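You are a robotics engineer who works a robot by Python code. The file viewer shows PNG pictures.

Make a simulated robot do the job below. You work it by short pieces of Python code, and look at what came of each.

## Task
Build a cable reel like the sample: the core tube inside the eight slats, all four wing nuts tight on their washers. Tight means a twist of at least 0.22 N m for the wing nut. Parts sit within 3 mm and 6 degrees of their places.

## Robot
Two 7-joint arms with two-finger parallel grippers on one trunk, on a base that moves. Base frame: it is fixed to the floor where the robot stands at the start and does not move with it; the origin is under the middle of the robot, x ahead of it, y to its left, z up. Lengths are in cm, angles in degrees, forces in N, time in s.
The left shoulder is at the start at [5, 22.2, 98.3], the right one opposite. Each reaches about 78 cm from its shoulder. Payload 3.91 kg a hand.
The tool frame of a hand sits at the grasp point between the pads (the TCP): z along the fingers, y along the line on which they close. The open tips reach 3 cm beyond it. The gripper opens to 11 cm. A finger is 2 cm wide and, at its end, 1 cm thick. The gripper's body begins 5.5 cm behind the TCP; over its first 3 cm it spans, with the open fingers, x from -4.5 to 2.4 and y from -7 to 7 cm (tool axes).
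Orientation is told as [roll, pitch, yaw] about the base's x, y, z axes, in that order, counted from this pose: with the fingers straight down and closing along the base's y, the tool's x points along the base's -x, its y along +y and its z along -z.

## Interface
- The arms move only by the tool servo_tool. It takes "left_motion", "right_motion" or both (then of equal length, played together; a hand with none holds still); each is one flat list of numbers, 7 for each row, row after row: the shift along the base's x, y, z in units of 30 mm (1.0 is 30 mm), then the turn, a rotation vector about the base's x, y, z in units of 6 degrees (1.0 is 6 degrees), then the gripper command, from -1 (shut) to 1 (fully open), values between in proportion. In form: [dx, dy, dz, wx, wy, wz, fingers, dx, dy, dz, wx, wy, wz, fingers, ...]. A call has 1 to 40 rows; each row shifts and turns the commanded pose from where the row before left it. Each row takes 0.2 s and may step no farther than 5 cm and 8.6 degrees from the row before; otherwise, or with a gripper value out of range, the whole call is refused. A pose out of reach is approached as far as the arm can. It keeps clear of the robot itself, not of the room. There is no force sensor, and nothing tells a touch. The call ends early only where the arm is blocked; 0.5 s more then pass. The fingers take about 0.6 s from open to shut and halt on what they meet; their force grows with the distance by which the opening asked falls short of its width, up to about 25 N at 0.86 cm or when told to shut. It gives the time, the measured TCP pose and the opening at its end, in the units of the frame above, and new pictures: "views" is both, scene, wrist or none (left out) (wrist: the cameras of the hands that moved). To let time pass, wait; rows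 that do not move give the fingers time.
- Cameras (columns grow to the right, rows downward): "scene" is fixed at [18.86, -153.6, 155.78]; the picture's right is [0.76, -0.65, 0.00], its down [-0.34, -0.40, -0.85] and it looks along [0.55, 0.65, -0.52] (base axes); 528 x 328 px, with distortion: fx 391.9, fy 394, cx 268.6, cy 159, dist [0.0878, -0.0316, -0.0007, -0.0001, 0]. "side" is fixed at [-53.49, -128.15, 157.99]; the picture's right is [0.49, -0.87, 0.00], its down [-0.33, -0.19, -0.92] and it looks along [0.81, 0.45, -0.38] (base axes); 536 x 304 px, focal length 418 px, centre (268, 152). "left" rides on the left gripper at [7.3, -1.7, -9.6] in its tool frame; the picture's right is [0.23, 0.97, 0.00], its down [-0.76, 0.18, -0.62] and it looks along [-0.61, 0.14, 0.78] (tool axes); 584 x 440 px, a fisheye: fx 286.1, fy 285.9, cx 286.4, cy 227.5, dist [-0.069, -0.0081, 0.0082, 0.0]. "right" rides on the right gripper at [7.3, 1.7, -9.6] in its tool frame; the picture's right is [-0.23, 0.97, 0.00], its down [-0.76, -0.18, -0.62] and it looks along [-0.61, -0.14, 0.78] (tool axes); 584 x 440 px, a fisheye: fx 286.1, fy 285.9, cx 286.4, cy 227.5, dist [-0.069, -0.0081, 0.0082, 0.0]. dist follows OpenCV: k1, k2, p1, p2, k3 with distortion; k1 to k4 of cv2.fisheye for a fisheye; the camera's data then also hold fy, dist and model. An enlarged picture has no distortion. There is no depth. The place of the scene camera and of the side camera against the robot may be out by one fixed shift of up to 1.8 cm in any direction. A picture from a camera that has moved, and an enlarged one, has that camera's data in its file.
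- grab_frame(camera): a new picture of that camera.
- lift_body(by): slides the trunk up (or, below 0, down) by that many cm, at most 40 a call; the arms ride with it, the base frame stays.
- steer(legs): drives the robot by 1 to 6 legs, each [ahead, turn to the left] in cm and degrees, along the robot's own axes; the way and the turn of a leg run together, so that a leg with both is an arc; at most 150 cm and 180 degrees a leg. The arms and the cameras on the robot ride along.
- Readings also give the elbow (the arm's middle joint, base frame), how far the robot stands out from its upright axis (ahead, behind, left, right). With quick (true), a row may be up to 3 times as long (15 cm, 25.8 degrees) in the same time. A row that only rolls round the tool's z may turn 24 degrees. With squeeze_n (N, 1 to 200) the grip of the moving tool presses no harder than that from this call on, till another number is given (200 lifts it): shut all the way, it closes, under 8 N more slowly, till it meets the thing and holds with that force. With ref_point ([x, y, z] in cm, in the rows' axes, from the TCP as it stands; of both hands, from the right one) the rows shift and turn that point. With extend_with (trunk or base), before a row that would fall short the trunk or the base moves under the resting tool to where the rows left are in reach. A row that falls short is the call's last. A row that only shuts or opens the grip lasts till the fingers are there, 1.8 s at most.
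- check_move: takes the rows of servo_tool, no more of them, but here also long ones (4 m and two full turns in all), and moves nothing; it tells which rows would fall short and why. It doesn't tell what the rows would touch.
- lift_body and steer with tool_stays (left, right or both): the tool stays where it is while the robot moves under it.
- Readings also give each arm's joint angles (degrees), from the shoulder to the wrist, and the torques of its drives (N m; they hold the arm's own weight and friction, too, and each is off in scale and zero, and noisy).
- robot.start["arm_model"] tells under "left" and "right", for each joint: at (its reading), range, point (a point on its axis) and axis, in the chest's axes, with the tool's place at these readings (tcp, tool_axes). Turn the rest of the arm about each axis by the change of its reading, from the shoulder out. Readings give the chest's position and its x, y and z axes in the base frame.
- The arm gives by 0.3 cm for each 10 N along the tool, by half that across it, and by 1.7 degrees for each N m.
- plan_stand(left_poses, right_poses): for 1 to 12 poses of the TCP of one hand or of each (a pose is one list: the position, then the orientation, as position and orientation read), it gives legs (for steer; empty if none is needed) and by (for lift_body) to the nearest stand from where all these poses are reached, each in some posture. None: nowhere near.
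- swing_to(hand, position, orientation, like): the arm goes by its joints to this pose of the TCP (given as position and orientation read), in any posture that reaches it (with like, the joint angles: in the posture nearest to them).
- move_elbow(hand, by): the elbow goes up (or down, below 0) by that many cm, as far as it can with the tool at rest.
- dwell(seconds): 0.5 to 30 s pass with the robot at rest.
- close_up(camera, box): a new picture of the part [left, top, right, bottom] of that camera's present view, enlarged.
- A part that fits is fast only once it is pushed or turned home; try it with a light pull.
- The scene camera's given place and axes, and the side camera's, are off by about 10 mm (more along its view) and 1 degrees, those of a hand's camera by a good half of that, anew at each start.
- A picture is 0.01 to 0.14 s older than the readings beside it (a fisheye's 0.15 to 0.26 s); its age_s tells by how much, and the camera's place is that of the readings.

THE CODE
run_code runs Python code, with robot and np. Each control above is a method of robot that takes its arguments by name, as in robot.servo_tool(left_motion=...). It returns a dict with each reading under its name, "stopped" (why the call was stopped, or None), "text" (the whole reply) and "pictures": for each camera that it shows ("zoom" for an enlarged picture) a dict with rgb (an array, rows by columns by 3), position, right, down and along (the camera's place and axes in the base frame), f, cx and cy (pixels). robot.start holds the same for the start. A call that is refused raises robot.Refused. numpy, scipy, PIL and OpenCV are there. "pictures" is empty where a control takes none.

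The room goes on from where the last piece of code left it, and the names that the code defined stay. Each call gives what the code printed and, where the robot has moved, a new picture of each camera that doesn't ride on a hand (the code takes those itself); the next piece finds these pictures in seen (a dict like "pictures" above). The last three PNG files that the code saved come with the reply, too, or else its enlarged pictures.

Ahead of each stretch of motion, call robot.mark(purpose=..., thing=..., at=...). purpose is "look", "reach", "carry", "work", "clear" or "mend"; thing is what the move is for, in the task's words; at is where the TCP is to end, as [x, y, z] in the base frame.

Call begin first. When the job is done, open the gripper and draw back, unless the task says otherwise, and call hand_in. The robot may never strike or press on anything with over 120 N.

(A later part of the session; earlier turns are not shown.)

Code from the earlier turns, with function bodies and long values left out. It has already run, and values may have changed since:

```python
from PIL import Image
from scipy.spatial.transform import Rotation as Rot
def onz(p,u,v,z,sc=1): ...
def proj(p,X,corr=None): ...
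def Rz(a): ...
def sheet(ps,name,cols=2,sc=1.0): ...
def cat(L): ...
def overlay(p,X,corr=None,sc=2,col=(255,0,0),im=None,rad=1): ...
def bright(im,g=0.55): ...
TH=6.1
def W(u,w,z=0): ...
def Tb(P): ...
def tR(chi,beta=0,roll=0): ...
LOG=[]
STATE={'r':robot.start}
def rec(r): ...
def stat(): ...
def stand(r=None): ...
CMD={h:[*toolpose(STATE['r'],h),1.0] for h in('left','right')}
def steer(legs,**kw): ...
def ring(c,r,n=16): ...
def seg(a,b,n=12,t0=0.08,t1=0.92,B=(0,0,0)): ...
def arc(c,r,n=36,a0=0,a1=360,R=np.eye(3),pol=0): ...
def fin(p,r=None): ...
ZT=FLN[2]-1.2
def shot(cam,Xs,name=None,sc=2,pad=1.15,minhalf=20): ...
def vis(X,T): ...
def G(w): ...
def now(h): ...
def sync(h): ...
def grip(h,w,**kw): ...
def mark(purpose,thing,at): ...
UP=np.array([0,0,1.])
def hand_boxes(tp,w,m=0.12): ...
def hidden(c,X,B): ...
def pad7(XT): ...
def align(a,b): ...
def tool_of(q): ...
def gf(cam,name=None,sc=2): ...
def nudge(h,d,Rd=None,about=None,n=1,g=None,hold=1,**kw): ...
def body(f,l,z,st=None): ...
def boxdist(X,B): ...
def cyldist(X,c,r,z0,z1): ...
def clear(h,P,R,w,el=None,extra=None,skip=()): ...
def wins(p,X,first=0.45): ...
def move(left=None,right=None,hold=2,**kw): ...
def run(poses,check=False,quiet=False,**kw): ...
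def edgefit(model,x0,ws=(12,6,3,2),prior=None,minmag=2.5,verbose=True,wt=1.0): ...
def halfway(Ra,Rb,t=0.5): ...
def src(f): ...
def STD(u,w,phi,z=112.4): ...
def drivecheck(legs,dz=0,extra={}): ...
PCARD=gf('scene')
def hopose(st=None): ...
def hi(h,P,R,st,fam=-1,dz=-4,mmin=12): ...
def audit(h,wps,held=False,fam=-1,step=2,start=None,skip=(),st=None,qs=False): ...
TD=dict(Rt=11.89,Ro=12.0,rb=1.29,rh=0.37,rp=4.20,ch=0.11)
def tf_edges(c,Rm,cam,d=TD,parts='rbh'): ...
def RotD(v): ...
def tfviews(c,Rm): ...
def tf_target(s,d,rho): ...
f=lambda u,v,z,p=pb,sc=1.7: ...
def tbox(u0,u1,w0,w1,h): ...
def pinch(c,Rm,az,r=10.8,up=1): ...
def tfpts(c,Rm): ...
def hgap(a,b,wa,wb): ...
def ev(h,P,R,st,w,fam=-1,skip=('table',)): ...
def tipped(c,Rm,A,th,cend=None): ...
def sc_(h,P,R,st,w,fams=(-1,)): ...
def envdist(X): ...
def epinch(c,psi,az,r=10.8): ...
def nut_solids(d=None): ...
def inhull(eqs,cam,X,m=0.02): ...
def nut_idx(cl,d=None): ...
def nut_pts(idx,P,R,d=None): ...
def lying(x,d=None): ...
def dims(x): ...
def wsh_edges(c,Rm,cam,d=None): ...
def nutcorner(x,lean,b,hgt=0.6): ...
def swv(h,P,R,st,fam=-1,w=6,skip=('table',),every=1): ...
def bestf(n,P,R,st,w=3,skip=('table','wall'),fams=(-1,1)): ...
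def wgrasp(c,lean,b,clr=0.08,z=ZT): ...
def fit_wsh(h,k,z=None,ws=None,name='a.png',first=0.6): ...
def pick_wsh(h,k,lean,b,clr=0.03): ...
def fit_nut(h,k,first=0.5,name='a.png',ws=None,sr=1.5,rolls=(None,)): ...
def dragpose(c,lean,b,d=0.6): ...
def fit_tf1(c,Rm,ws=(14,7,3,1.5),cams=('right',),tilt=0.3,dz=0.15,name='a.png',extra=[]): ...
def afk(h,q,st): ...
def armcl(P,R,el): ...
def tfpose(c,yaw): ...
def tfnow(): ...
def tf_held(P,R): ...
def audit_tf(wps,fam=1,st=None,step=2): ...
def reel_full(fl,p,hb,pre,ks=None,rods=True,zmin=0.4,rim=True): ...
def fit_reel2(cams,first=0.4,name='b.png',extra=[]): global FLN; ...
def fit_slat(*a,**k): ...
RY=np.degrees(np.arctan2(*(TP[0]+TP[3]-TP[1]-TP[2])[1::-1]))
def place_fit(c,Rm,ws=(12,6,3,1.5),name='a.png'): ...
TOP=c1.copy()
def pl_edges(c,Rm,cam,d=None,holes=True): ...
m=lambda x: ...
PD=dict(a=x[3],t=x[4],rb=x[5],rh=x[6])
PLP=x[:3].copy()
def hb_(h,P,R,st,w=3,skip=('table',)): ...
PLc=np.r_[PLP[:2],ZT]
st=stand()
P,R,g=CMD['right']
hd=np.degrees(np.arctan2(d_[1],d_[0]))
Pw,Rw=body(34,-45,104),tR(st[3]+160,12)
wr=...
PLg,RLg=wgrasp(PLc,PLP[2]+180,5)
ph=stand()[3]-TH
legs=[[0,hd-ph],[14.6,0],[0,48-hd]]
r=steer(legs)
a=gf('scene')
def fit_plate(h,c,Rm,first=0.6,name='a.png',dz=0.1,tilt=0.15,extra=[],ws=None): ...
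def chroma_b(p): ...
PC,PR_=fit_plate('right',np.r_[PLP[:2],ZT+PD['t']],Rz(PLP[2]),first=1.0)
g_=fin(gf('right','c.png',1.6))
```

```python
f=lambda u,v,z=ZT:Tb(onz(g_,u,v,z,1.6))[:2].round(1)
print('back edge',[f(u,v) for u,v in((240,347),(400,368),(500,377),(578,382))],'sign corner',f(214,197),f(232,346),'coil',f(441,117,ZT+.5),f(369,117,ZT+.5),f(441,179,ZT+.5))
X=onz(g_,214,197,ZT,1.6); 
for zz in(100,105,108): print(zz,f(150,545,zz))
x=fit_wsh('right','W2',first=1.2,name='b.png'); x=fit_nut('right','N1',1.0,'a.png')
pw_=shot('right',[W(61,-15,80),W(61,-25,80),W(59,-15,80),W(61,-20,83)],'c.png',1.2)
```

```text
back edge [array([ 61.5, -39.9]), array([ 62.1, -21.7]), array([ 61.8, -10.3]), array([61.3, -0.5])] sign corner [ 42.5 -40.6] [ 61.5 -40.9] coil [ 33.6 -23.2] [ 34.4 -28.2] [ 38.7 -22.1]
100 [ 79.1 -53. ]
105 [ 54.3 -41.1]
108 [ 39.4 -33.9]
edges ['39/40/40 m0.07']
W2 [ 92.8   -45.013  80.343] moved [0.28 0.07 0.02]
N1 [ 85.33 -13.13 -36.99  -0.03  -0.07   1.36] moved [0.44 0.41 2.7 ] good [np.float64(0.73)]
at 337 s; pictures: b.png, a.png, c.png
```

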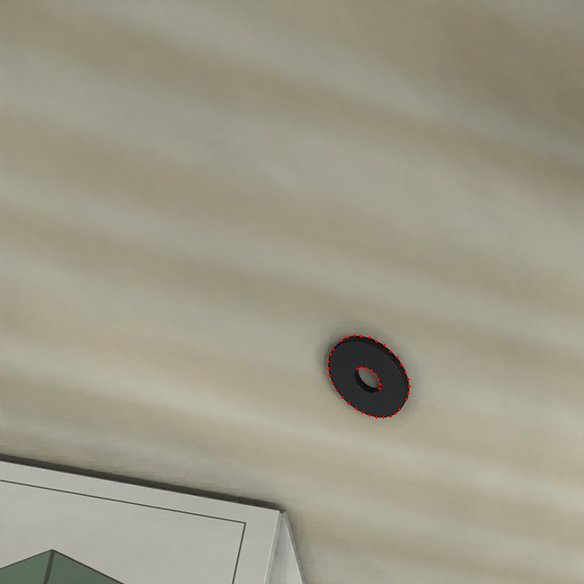

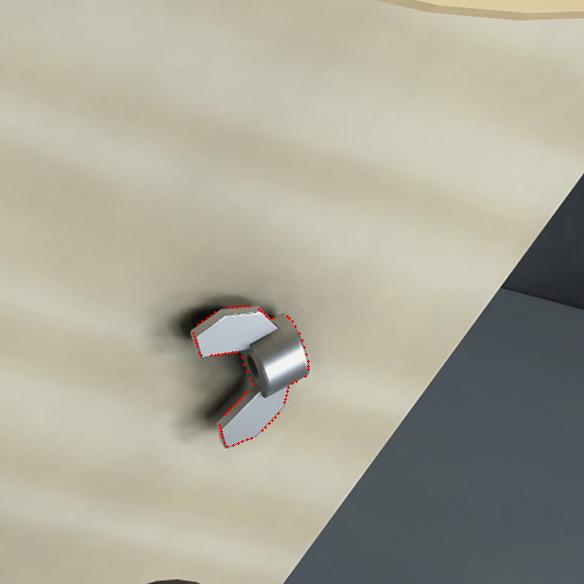

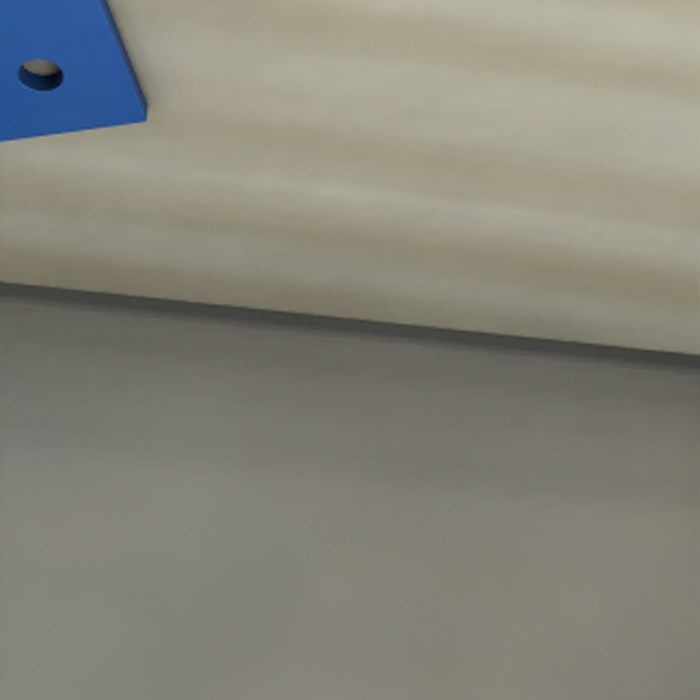

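```python
_env3=envdist
def envdist(X):
    D=_env3(X); T_=Tb(X); D['wall']=61.4-T_[:,0]
    D['sign']=np.minimum(boxdist(X,(W(48.6,-61.6,ZT+13),Rz(TH)@Rot.from_euler('y',25,degrees=True).as_matrix(),np.array([0.5,21.1,14.5]))),boxdist(X,(W(55,-61.6,ZT+10),Rz(TH),np.array([6.5,21.1,10]))))
    D['door']=np.where(T_[:,1]>2,52-T_[:,0],np.hypot(np.maximum(52-T_[:,0],0),2-T_[:,1])); D['ycoil']=cyldist(X,W(33.6,-23.2,80),5.3,79,81); return D
r=rec(robot.lift_body(by=-6)); print(r['stopped'])
for h in('left','right'): sync(h)
st=stand(); yw=np.degrees(np.arctan2(PR_[1,0],PR_[0,0]))
def plgrasp(c,yw,b=5,clr=0.04):
    R=tR(yw+180,b); return np.r_[c[:2],ZT+clr]+Rz(yw+180)[:,0]*0.8-R@[1,0,3],R
PLg,RLg=plgrasp(PC,yw); print(hb_('right',PLg,RLg,st,10))
wr=[(PLg+UP*8+Rz(TH)@[-7,1.5,0],RLg),(PLg+UP*2.5,RLg,G(10.2),3)]; audit('right',wr,skip=('table',),qs=True); move(right=wr+[(PLg,RLg)],check=True)
```

```text
None
22 (1.6, 'wall') [ 57  53 -14  29  40 -88 -14]
right 15/5.3[ 82 -99  37] 18/10.0[ 80 -96  29] 20/6.2[ 77 -94  18] 26/3.7si[ 77 -89   7] 32/2.3wa[ 79 -83  -4] 26/1.6wa[ 82 -81  -7]
12 rows: every row is in reach
at 338 s; pictures: scene, side
```

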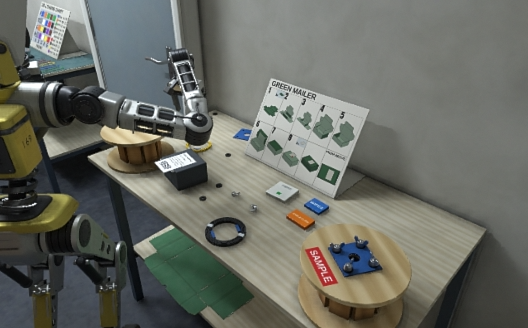

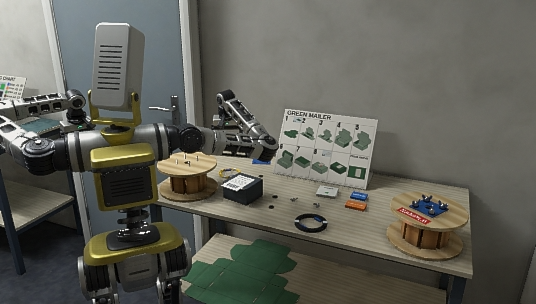

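```python
move(right=wr); stat(); el=np.array(STATE['r']['right_elbow']); print(clear('right',*now('right'),10.2,el,skip=('table','wall')))
PC,PR_=fit_plate('right',PC,PR_,first=0.4,dz=0.2)
shot('scene',ring(PC+UP*8,12),'b.png',1.6)
```

```text
right t=341.2 err [-0.06 -0.07 -0.06  0.03 -0.18 -0.04] w 10.19 q [ 58  57 -24  33  50 -90 -11]
left [43.41, 8.35, 101.07] [0.1, -12.0, 74.0] w 8.95 q [108  39 -92 116  95 -94  98] el [-33.  31. 118.]
right [108.45, -36.45, 85.46] [-0.1, -5.2, 27.4] w 10.19 q [ 58  57 -24  33  50 -90 -11] el [ 23. -34. 103.]
t 341.2 base [29.37, -31.61, 52.1] chest [29.45, -31.46, 110.66] out [48.6, 29.3, 45.3, 71.9]
(2.7, 'sign')
edges ['168/172/172 m0.11']
plate [108.53 -36.16  80.34] moved [-0.04  0.13 -0.  ] [-0.02 -0.11 -0.01] yaw 27.47
at 341 s; pictures: scene, side, a.png, b.png
```

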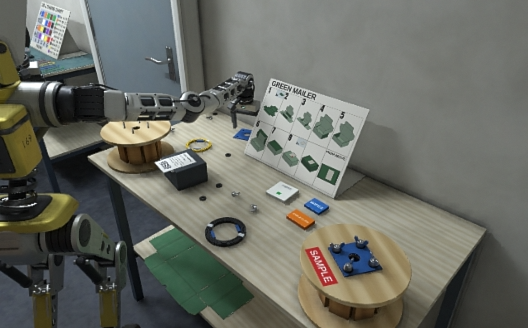

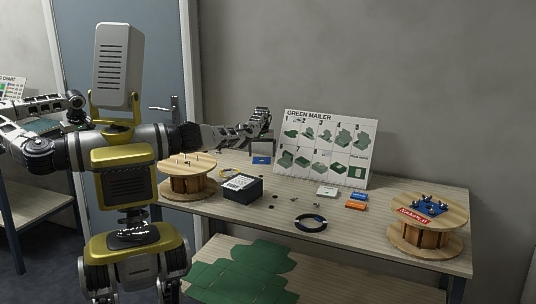

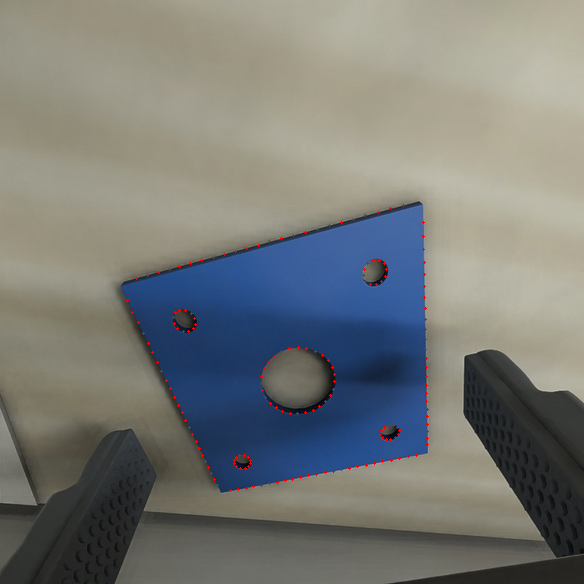

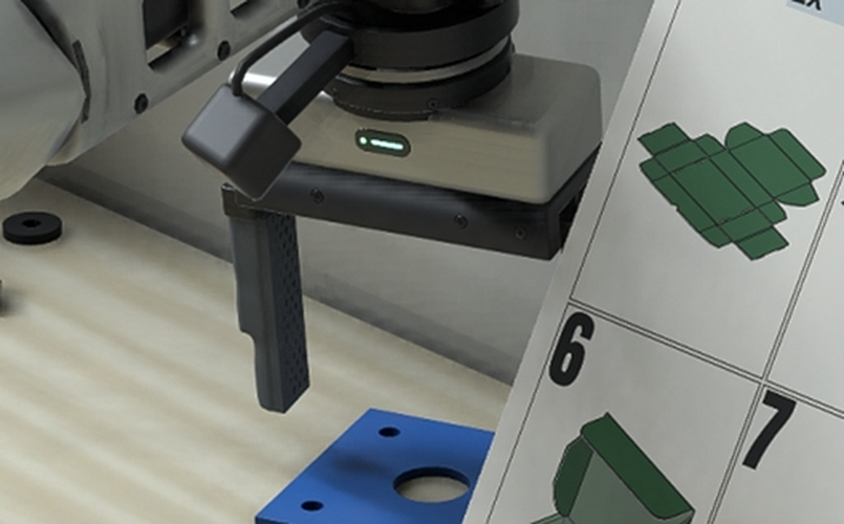

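```python
yw=np.degrees(np.arctan2(PR_[1,0],PR_[0,0])); PLg,RLg=plgrasp(PC,yw,4.5,PC[2]-PD['t']-ZT); sync('right')
move(right=[(PLg,RLg,G(9.9),1.2)],smooth=2)
PC,PR_=fit_plate('right',PC,PR_,first=0.3,dz=0.2); P,R=tool_of(fin(gf('right')))
hs=np.array([[(P+R@[a,s*4.4,3]-PC)@PR_[:,2]+PD['t'] for a in(1,-1)] for s in(1,-1)]); l=R.T@(PC-P); print(hs.round(2),l.round(2))
Pc,Rc,_=CMD['right']; dz=min(0,0.03-hs[:,0].mean()); assert dz>-0.3; Pc=Pc+UP*dz
run({'right':[(Pc,Rc,G(9.3))]+[(Pc,Rc,G(8.05))]*3})
PC,PR_=fit_plate('right',PC,PR_,first=0.3,dz=0.2,name='b.png'); P,R=tool_of(fin(gf('right')))
print(np.array([[(P+R@[a,s*4.4,3]-PC)@PR_[:,2]+PD['t'] for a in(1,-1)] for s in(1,-1)]).round(2),(R.T@(PC-P)).round(2))
```

```text
right t=342.7 err [-0.04 -0.01  0.09  0.1   0.12  0.09] w 9.95 q [ 59  55 -24  28  49 -87 -13]
edges ['168/172/172 m0.10']
plate [108.54 -36.15  80.28] moved [ 0.    0.   -0.05] [-0.04  0.03  0.08] yaw 27.55
[[0.16 0.32]
 [0.12 0.28]] [ 0.14 -0.02  2.84]
 right t=343.8 err [ 0.02 -0.01  0.16  0.02  0.07 -0.02] w 8.77 q [ 59  54 -25  27  49 -86 -13]
edges ['155/157/157 m0.09']
plate [108.59 -36.14  80.3 ] moved [0.05 0.01 0.02] [-0.01  0.   -0.05] yaw 27.5
[[0.1  0.26]
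 [0.08 0.23]] [0.13 0.   2.79]
at 344 s; pictures: scene, side, a.png, b.png
```

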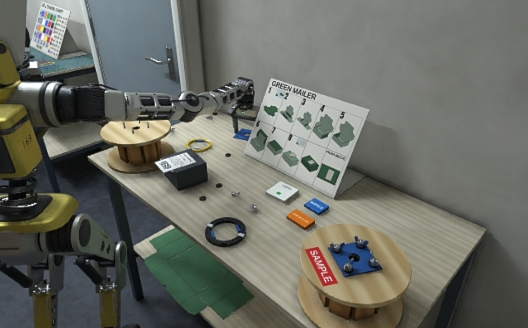

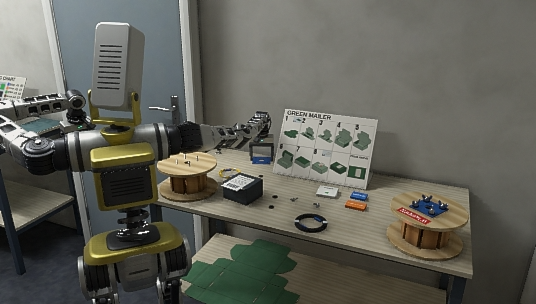

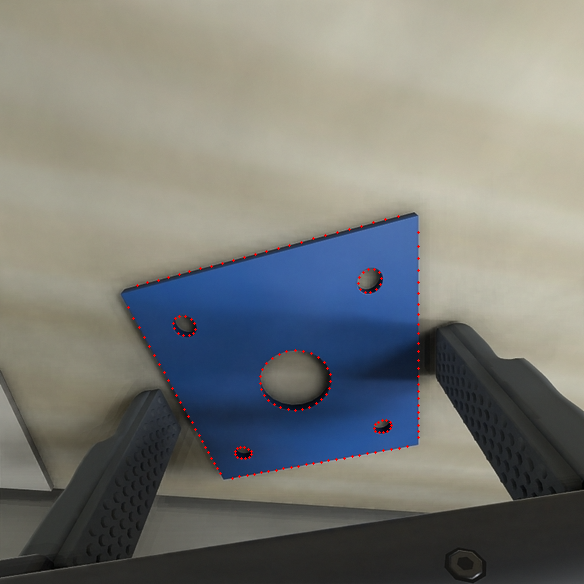

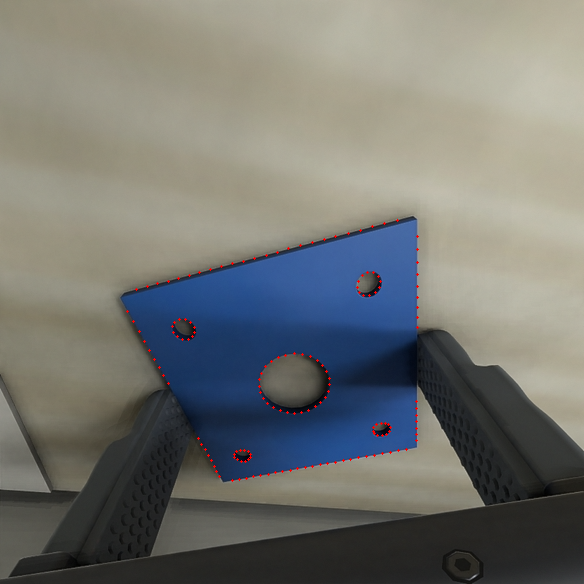

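```python
HP=(R.T@(PC-P),R.T@PR_); Pc,Rc,g=CMD['right']; mark('carry','blue plate',TOP+UP*3)
d=UP*2+Rz(TH)@[-0.6,0,0]; run({'right':[(Pc+d*t,Rc,g) for t in(0.12,0.4,0.75,1,1,1)]})
def plate_in_hand(first=0.3,name='a.png'):
    global HP
    P,R=tool_of(fin(gf('right'))); c,Rm=fit_plate('right',P+R@HP[0],R@HP[1],first=first,dz=0.2,tilt=2,name=name); HP=(R.T@(c-P),R.T@Rm); return c,Rm
plate_in_hand(); print(STATE['r']['right_joint torques'],LOG[-4]['right_joint torques'])
def plpose(c,yaw): R=Rz(yaw)@HP[1].T; return np.array(c)-R@HP[0],R
s=STD(-24.4,-16.7,20,110.6)
for yaw in(RY,RY+90): o=hi('right',*plpose(np.r_[TOP[:2],95.2],yaw),s,dz=3,mmin=25); print(yaw,o[0],o[1].round())
```

```text
right t=345.2 err [ 0.04 -0.02 -0.08  0.11  0.12 -0.05] w 8.77 q [ 56  57 -23  35  50 -90  -9]
edges ['147/153/157 m0.10']
plate [108.02 -36.2   82.06] moved [ 0.  0. -0.] [0.01 0.06 0.03] yaw 27.51
[11.46, 7.61, 2.97, 3.77, -0.03, 0.13, -0.02] [9.76, 7.59, 3.22, 4.18, 0.06, 0.11, 0.05]
6.325424443641796 24.00812547862293 [104.  38. -92. 120.  98. -91. 102.]
96.3254244436418 25.019856033074987 [101.  41. -89. 119. 100. -89.   8.]
at 345 s; pictures: scene, side, a.png
```

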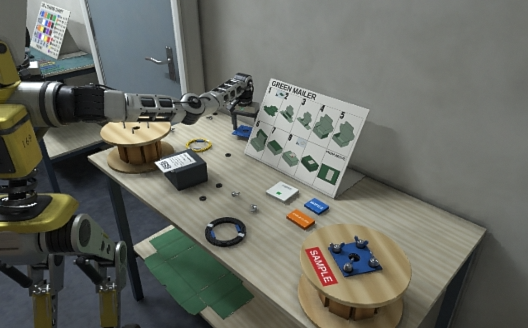

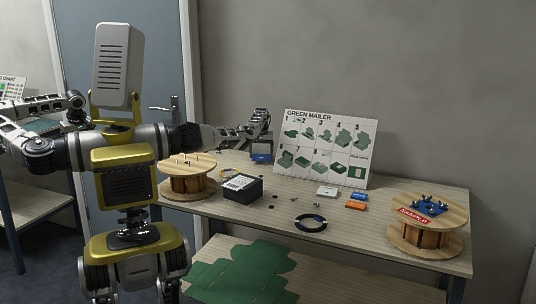

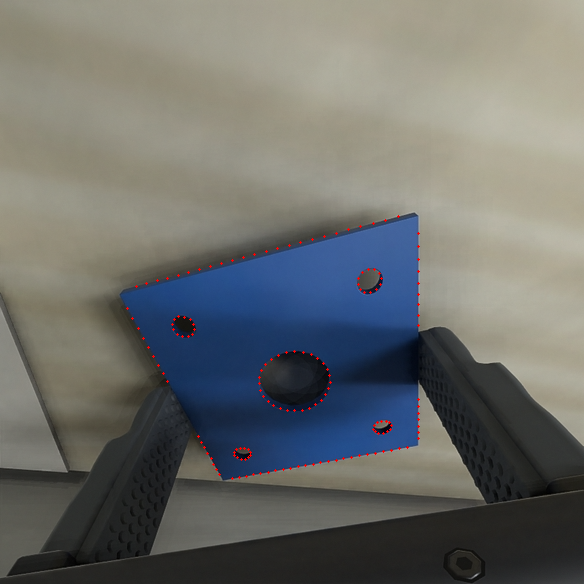

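```python
Pa,Ra=plpose(W(22.5,-14.8,96.2),RY); P,R,g=CMD['right']
wr=[(P+UP*5+Rz(TH)@[-4,1.5,0],R,None,3),(Pa+Rz(TH)@[8,-3,-0.5],halfway(R,Ra,0.8),None,3.5),(Pa,Ra,None,3)]; audit('right',wr,skip=('table','wall'),qs=True)
move(right=wr,check='go',hold=0); stat()
r=steer([[0,-26]],tool_stays='right'); print(r['stopped']); stat()
for h in('left','right'): sync(h)
c,Rm=plate_in_hand(name='b.png'); gf('right','a.png',1.6)
```

```text
right 33/3.1si[ 82 -82  -3] 25/4.5[ 77 -90   8] 20/8.3[ 79 -94  25] 14/10.7[  80 -101   43] 12/6.7[  85 -103   61] 12/4.0[  91 -102   78] 12/3.9to[  95 -102   91] 12/4.0[  95 -103   93]
 right t=348.7 err [-0.04 -0.15  0.04  0.18  0.19 -0.13] w 8.77 q [  60   75  -40  126   91 -111   94]
left [43.49, 8.36, 101.04] [0.1, -12.0, 74.0] w 8.95 q [108  39 -92 116  94 -94  98] el [-33.  31. 118.]
right [75.87, -24.65, 98.99] [0.4, -4.3, 6.1] w 8.77 q [  60   75  -40  126   91 -111   94] el [ 22. -42. 108.]
t 348.7 base [29.37, -31.61, 52.1] chest [29.55, -31.52, 110.8] out [43.6, 29.3, 45.3, 57.5]
stand [-24.384 -16.804 110.75 ] 20.0
None
left [59.75, -1.96, 100.97] [0.2, -11.9, 47.6] w 8.95 q [108  39 -92 116  94 -94  98] el [-11.  30. 118.]
right [75.83, -24.74, 99.01] [-0.1, -4.4, 6.0] w 8.77 q [  77   32  -59  102   79 -115   84] el [ 17. -41. 106.]
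t 353.2 base [29.58, -31.63, 26.0] chest [29.54, -31.5, 110.75] out [48.9, 29.3, 45.3, 43.7]
edges ['149/156/157 m0.12']
plate [ 75.96 -24.76  96.28] moved [ 0.   -0.    0.01] [ 0.    0.06 -0.01] yaw 6.09
at 353 s; pictures: scene, side, b.png, a.png
```

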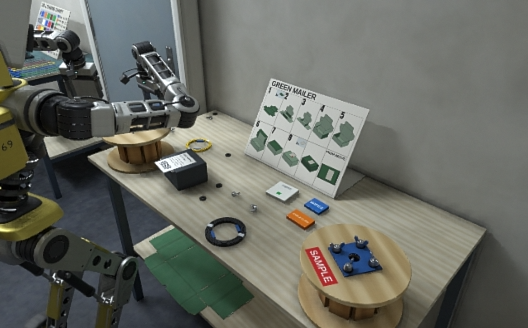

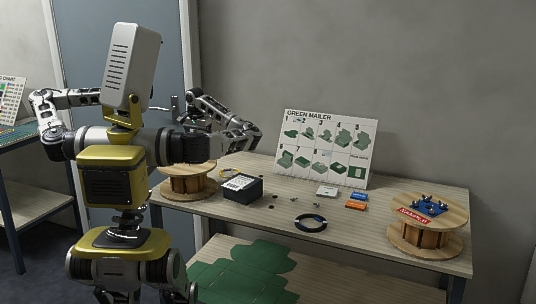

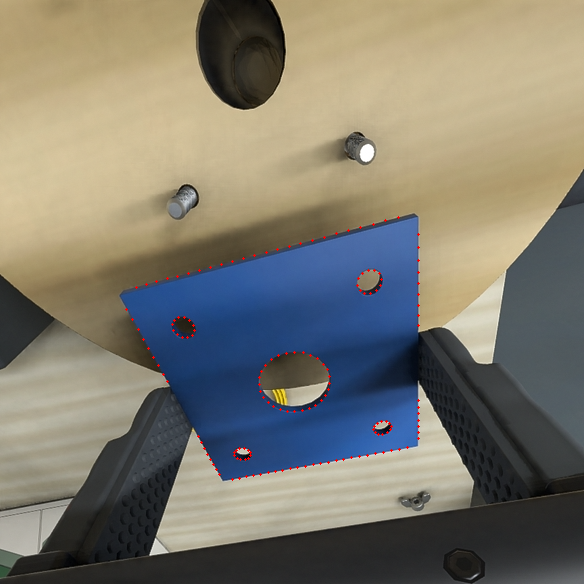

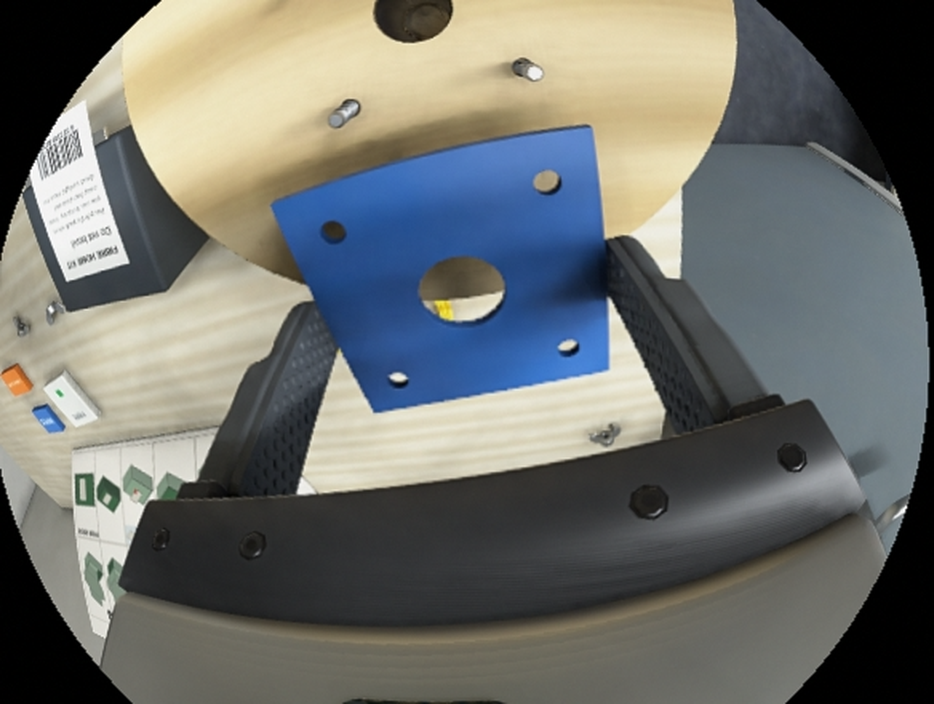

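```python
TP_=np.r_[TOP,RY]; RH=2.21   # rod tips above the top flange
def tip_of(t,k): return t[:3]+Rz(t[3]+45+90*k)@[4.2,0,RH]
def rods_up(t,cam,z0,ks=range(4)):
    L=[]
    for k in ks:
        b=tip_of(t,k); v=(cam-b)[:2]; D=np.linalg.norm(v); e1=np.r_[v/D,0]; e2=np.cross(UP,e1); a=np.arccos(min(0.99,0.293/D))
        for s in(-1,1):
            o=0.293*(np.cos(a)*e1+s*np.sin(a)*e2); X,T=seg(b+o-UP*(RH-z0-0.15),b+o-UP*0.2,10,0,1); L.append((X,np.c_[T,np.full(10,float(D>2.5))]))
        L.append(pad7(arc(b,0.2,14)))
    return cat(L)
def plate_boxes(c,Rm,m=0.08):
    a=PD['a']+m; return [(c+Rm@[s*(a+1.2)/2,0,-0.18],Rm,np.array([(a-1.2)/2,a,0.2])) for s in(1,-1)]+[(c+Rm@[0,s*(a+1.2)/2,-0.18],Rm,np.array([a,(a-1.2)/2,0.2])) for s in(1,-1)]
def fit_top(h,extra=[],first=0.5,name='a.png',syaw=2.0,sz=0.15):
    global TP_
    t0=TP_.copy(); hb=sum([hand_boxes(now(q),STATE['r'][q+'_width'],0.2) for q in('left','right')],[])+list(extra)
    vs=[shot(h,np.r_[ring(t0[:3],4.8),ring(t0[:3]+UP*RH,4.8)]),fin(gf(h))]; VIS={}
    def m(x):
        out=[]
        for i,p in enumerate(vs):
            X,T=cat([tf_edges(x[:3],Rz(x[3]),p['position'],TD,'b'),rods_up(x,p['position'],0.1)]) if i==0 else tf_edges(x[:3],Rz(x[3]),p['position'],TD,'r')
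            if i not in VIS:
                VIS[i]=T[:,6]*~hidden(p['position'],X,hb)
                if i==1: uv=proj(p,X); VIS[i]*=np.hypot(uv[:,0]-286,uv[:,1]-227)<275
            T[:,6]=VIS[i]; out.append((p,X,T,None))
        return out
    x,sd,_=edgefit(m,t0,wins(vs[0],t0[:3],first),prior=lambda x:[(x[2]-t0[2])/sz,(x[3]-t0[3])/syaw]); print('top',x.round(3),'moved',(x-t0).round(2),sd.round(3)); TP_=x.copy()
    sheet([overlay(p,vis(X,T),None,1) for p,X,T,_ in m(x)],name); return x
fit_top('right',plate_boxes(c,Rm))
Pb,Rb=plpose(np.r_[TP_[:2],TP_[2]+RH+PD['t']+0.7],TP_[3]); wr=[(Pb+UP*0.5+Rz(TH)[:,0]*2,Rb,None,3),(Pb,Rb,None,1.5)]; move(right=wr+[(Pb-UP*3,Rb)],check=True)
```

```text
edges ['121/137/172 m0.29', '44/44/44 m0.19']
top [ 67.22  -25.148  91.931   6.253] moved [ 0.03  0.04  0.05 -0.07] [0.002 0.002 0.007 0.023]
9 rows: every row is in reach
at 353 s; pictures: scene, side, a.png
```

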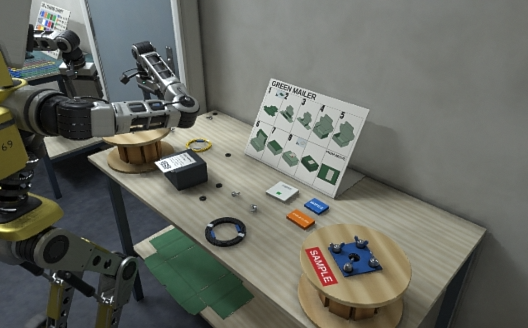

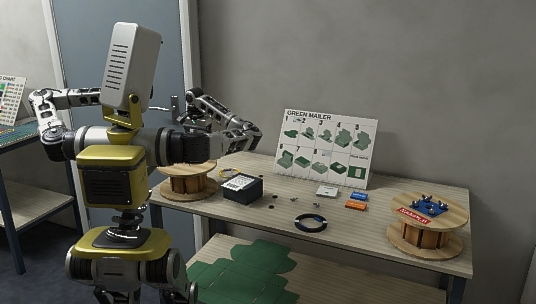

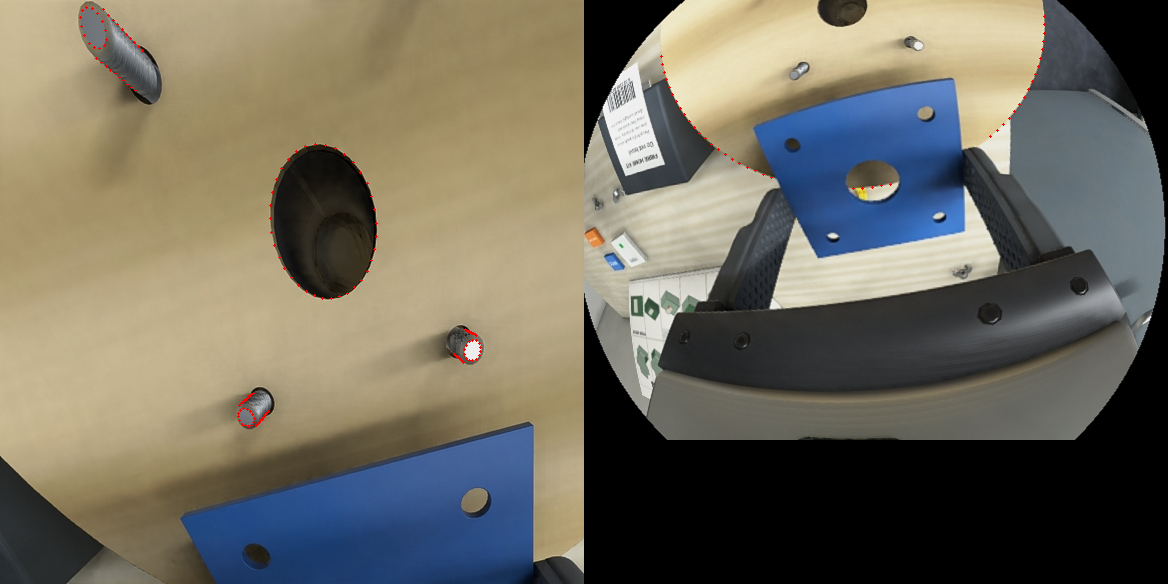

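```python
Pb,Rb=plpose(np.r_[TP_[:2],TP_[2]+RH+PD['t']+0.5],TP_[3]); wr=[(Pb+UP*0.6+Rz(TH)[:,0]*2,Rb,None,3),(Pb,Rb,None,1.5)]
move(right=wr); stat()
def plate_err():
    c,Rm=plate_in_hand(name='b.png'); fit_top('right',plate_boxes(c,Rm),first=0.3,syaw=0.2,sz=0.1)
    hc=c-Rm[:,2]*PD['t']; d=np.r_[TP_[:2],TP_[2]+RH]-hc; yaw=np.degrees(np.arctan2(Rm[1,0],Rm[0,0])); Rd=Rz(TP_[3]-yaw)@align(Rm[:,2],UP)
    print('tips-holes',d.round(3),'dyaw',round(TP_[3]-yaw,2),'tilt',np.degrees(Rm[:2,2]).round(2)); return d,Rd,hc
d,Rd,hc=plate_err()
```

```text
right t=355.0 err [-0.01 -0.02  0.07 -0.23  0.17 -0.24] w 8.77 q [  88   36  -74  119   92 -104  103]
left [59.78, -1.98, 101.01] [0.2, -11.9, 47.6] w 8.95 q [108  39 -92 116  95 -95  98] el [-11.  30. 118.]
right [67.12, -25.15, 97.81] [0.0, -4.4, 5.9] w 8.77 q [  88   36  -74  119   92 -104  103] el [ 17. -42. 110.]
t 355.0 base [29.58, -31.64, 26.0] chest [29.49, -31.5, 110.28] out [43.7, 29.3, 45.2, 44.4]
edges ['152/156/157 m0.12']
plate [ 67.2  -25.17  95.08] moved [0. 0. 0.] [-0.    0.02 -0.01] yaw 6.0
edges ['9/9/13 m0.17', '55/58/82 m0.13']
top [ 67.092 -25.323  91.823   6.253] moved [-0.13 -0.18 -0.11 -0.  ] [0.008 0.008 0.01  0.2  ]
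tips-holes [-0.105 -0.148 -0.679] dyaw 0.26 tilt [0.19 0.23]
at 355 s; pictures: scene, side, b.png, a.png
```

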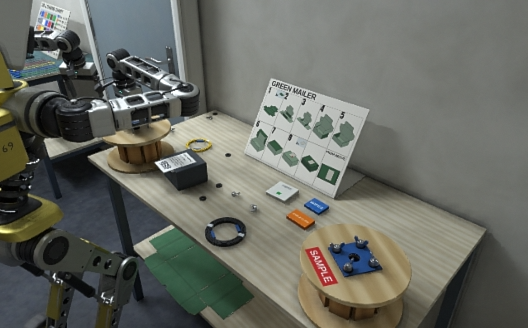

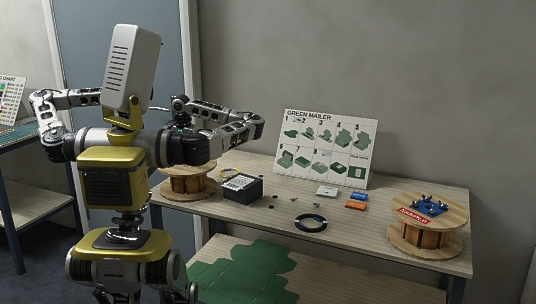

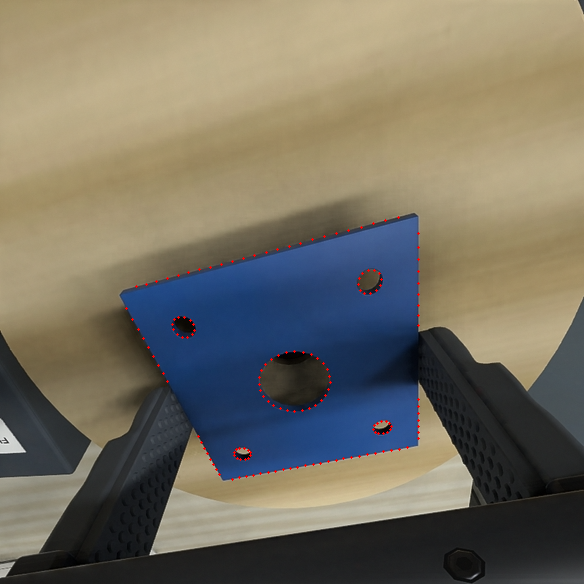

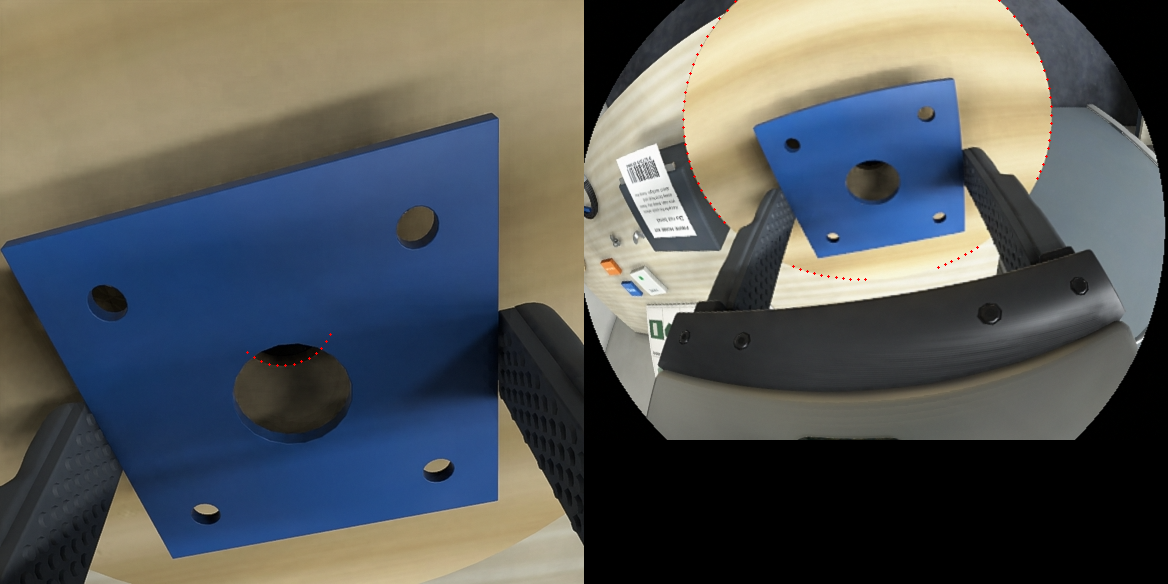

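```python
nudge('right',[d[0]*0.8,d[1]*0.8,d[2]+0.22],Rd,hc,n=1,hold=2)
d,Rd,hc=plate_err()
def hole_views(c,Rm,name='c.png'):
    ims=[]; ps=[]
    for k in range(4):
        hk=c+Rm@Rz(45+90*k)@[4.2,0,0]; p=shot('right',ring(hk,0.6),minhalf=14); ps.append(p)
        ims.append(overlay(dict(p,rgb=bright(p['rgb'],.6)),arc(tip_of(TP_,k),0.2,20)[0],None,1)[120:464,120:464])
    sheet(ims,name,cols=4); return ps
P,R=tool_of(fin(gf('right'))); hv=hole_views(P+R@HP[0],R@HP[1])
```

```text
right t=355.8 err [ 0.03  0.03  0.07 -0.1   0.09  0.02] w 8.77 q [  89   36  -76  120   91 -102  103]
edges ['148/155/157 m0.11']
plate [ 67.16 -25.24  94.64] moved [-0.    0.    0.01] [-0.05  0.1  -0.07] yaw 6.45
edges ['11/11/13 m0.23', '25/55/74 m1.18']
top [ 66.978 -25.229  91.829   6.253] moved [-0.11  0.09  0.01 -0.  ] [0.01  0.009 0.014 0.2  ]
tips-holes [-0.181  0.006 -0.235] dyaw -0.19 tilt [ 0.03 -0.08]
at 356 s; pictures: scene, side, b.png, a.png, c.png
```

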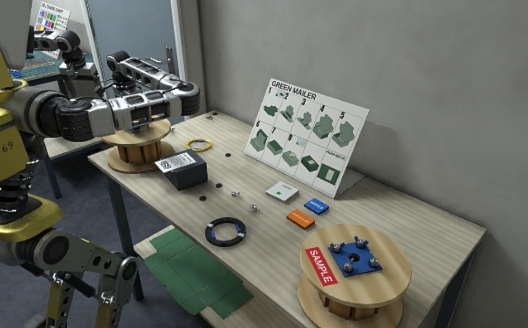

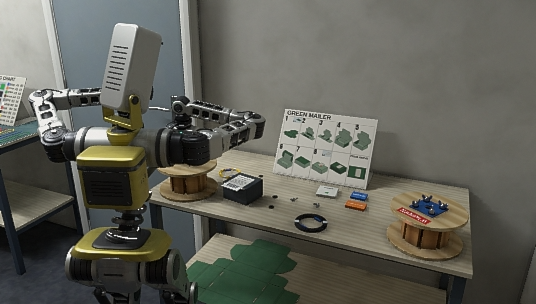

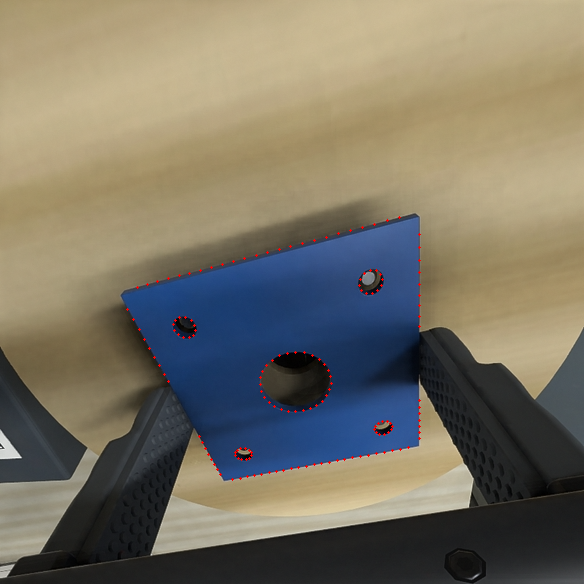

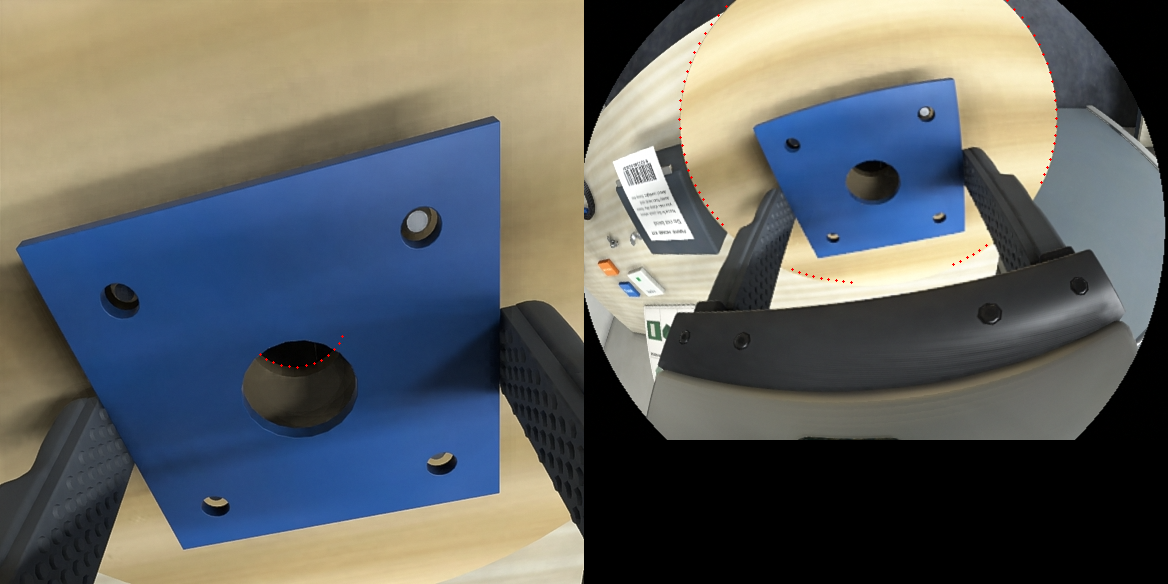

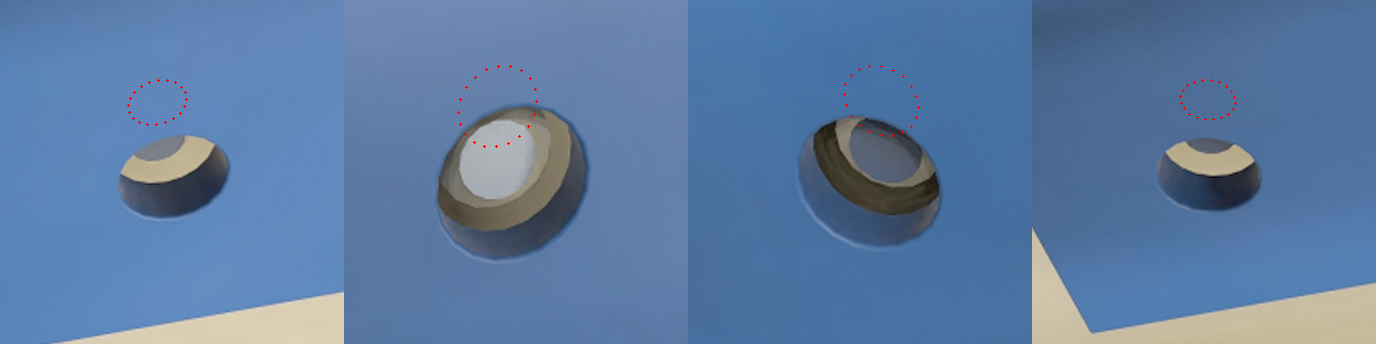

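```python
P,R=tool_of(hv[0]); c,Rm=P+R@HP[0],R@HP[1]
t1=onz(hv[1],497-344+120,159+120,94.12); t2=onz(hv[2],885-688+120,145+120,94.12); print(t1-tip_of(TP_,1),t2-tip_of(TP_,2))
x0=TP_.copy(); x0[:3]+=(t1-tip_of(TP_,1)+t2-tip_of(TP_,2))/2
def m(x):
    out=[]
    for k,p in enumerate(hv):
        X,T=pad7(arc(tip_of(x,k),0.2,32)); X0=arc(tip_of(x0,k),0.2,32)[0]; cam=p['position']; hk=c+Rm@Rz(45+90*k)@[4.2,0,0]
        Q=X0+(cam-X0)*((hk[2]-X0[:,2])/(cam[2]-X0[:,2]))[:,None]; T[:,6]=np.linalg.norm(Q-hk,axis=1)<0.3; out.append((p,X,T,None))
    return out
x,sd,_=edgefit(m,x0,(10,6,3,2),prior=lambda x:[(x[2]-91.9)/0.15],minmag=1.5); print(x,sd); TP_=x.copy()
sheet([overlay(dict(p,rgb=bright(p['rgb'],.6)),vis(X,T),None,1)[120:464,120:464] for p,X,T,_ in m(x)],'c.png',cols=4)
hc=c-Rm[:,2]*PD['t']; d=np.r_[TP_[:2],TP_[2]+RH]-hc; print(d,TP_[3]-np.degrees(np.arctan2(Rm[1,0],Rm[0,0])))
```

```text
[ 0.235 -0.01   0.081] [ 0.217 -0.031  0.081]
edges ['5/6/6 m0.66', '18/19/19 m0.26', '9/12/15 m0.79', '3/4/4 m0.53']
[ 67.202 -25.242  91.963   6.395] [0.002 0.002 0.003 0.027]
[ 0.043 -0.006 -0.101] -0.05024325360623916
at 356 s; pictures: c.png
```

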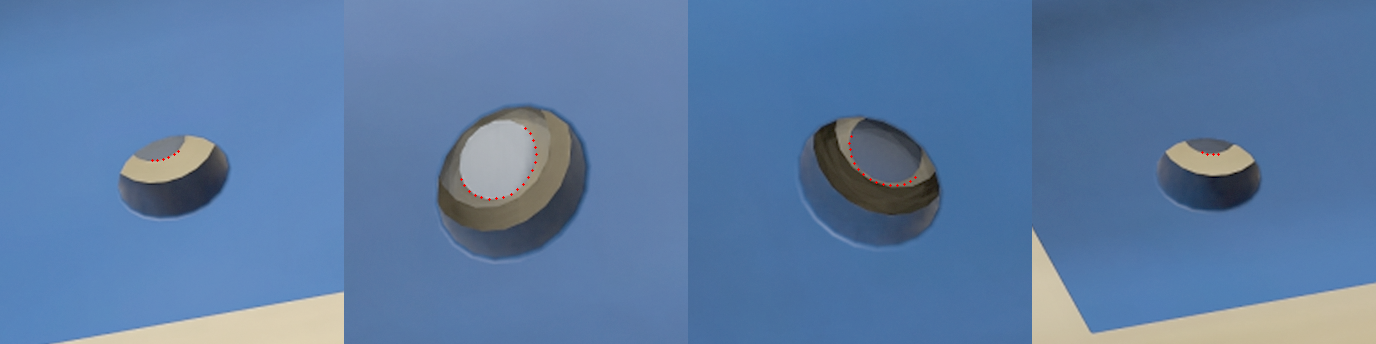

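```python
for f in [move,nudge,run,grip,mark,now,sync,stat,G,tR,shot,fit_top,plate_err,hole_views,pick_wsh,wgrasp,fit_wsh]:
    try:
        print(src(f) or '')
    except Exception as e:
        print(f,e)
stat()
```

```text
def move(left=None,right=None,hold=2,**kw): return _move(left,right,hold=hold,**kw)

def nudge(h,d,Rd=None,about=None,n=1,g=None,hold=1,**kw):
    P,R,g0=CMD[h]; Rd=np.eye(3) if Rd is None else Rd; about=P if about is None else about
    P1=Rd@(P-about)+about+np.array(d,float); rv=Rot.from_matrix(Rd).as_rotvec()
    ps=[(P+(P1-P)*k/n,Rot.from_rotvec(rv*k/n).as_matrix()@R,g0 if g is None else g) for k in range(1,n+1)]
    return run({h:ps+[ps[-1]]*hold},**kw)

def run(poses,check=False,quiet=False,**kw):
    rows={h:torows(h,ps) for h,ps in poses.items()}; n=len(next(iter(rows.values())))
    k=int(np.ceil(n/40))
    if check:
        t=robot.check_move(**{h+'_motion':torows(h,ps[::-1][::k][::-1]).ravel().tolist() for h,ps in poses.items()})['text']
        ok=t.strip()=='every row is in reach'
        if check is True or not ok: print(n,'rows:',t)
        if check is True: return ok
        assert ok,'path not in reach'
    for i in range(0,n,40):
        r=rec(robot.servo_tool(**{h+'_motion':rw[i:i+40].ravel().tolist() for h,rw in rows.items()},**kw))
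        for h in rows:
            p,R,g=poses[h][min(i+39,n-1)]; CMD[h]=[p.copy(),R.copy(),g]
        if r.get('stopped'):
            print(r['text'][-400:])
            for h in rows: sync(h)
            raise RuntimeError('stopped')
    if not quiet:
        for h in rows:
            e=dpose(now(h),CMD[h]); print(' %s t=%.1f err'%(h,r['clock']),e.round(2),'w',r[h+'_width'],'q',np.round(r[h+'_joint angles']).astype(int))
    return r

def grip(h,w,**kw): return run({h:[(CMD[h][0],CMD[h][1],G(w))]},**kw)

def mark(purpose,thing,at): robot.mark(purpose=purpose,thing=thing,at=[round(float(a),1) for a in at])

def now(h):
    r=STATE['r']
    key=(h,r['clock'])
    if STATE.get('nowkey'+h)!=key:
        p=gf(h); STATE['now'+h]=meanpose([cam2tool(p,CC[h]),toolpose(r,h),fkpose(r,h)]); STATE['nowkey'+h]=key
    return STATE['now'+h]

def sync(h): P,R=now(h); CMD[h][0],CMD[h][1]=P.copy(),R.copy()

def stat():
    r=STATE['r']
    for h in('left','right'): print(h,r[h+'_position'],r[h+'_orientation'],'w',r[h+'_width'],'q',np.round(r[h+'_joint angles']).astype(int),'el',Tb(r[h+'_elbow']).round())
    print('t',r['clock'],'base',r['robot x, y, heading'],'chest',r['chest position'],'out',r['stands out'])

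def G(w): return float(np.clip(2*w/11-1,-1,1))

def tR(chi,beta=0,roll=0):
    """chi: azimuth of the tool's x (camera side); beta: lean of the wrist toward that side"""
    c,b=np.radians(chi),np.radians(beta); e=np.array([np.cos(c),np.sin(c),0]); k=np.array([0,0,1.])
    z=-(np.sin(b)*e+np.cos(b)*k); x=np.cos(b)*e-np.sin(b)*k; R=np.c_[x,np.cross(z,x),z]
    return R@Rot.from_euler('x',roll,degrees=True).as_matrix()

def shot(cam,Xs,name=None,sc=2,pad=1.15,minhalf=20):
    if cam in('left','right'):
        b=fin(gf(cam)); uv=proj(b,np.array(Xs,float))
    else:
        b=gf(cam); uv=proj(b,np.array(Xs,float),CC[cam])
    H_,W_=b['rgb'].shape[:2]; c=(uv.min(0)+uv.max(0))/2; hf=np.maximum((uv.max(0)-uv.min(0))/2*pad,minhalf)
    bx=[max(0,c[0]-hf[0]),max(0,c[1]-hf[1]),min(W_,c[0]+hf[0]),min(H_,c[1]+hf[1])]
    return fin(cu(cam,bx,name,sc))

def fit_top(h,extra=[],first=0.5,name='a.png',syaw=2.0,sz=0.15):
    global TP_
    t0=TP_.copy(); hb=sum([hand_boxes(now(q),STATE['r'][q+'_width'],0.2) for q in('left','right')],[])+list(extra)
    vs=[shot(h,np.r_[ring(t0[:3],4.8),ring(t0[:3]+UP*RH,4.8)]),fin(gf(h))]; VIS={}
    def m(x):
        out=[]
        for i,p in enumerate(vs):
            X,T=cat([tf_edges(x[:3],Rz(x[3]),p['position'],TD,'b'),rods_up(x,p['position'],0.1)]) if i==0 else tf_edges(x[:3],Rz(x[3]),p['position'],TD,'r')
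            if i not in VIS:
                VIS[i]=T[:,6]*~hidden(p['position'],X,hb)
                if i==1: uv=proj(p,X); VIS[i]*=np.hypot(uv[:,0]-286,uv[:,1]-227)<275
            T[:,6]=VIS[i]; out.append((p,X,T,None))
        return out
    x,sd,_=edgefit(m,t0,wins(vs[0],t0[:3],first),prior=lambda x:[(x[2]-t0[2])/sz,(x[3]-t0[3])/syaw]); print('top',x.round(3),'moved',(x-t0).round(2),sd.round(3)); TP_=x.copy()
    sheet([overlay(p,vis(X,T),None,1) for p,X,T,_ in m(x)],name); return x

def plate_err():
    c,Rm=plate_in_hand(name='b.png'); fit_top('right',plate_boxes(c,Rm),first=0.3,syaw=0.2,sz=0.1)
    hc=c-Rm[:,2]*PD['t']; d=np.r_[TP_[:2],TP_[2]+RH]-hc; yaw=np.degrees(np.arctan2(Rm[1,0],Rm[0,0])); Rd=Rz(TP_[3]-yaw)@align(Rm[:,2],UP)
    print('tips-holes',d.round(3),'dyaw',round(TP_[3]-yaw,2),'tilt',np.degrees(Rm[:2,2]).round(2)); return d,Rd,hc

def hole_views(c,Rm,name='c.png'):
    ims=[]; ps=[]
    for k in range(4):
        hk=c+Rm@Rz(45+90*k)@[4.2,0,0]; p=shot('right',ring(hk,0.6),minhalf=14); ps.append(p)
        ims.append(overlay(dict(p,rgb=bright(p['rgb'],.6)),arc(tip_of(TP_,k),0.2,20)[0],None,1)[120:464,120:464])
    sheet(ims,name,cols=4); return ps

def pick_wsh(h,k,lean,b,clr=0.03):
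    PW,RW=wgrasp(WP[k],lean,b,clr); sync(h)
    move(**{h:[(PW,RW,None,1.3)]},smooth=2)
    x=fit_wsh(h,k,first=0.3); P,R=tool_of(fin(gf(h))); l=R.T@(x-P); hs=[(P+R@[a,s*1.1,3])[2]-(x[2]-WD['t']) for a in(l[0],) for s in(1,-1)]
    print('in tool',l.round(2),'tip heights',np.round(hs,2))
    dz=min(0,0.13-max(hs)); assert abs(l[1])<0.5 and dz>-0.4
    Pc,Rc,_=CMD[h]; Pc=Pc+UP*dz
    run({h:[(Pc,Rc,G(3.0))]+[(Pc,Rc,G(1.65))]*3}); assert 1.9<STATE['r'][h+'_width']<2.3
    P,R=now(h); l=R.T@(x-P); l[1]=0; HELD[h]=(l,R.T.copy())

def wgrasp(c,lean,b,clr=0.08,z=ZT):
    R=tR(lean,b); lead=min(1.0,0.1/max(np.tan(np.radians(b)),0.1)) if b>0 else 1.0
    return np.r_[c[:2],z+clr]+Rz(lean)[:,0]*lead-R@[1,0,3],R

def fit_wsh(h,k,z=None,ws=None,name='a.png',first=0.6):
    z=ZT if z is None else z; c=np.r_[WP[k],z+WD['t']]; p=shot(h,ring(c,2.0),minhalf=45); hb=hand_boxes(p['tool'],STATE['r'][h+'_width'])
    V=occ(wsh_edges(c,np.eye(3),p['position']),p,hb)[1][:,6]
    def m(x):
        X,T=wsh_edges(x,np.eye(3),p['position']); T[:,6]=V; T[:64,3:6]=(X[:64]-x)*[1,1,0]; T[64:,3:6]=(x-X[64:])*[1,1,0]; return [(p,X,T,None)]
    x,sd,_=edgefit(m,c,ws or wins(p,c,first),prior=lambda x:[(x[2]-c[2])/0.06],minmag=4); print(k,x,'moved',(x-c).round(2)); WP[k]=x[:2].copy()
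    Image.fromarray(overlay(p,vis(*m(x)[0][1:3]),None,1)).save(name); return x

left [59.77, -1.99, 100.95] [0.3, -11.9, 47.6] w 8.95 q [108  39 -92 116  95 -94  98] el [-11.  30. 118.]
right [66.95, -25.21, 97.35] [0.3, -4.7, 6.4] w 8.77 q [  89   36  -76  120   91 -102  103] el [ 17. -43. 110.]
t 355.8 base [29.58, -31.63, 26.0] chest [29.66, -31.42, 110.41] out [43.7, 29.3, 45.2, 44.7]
at 356 s; pictures: none, as the robot has not moved
```

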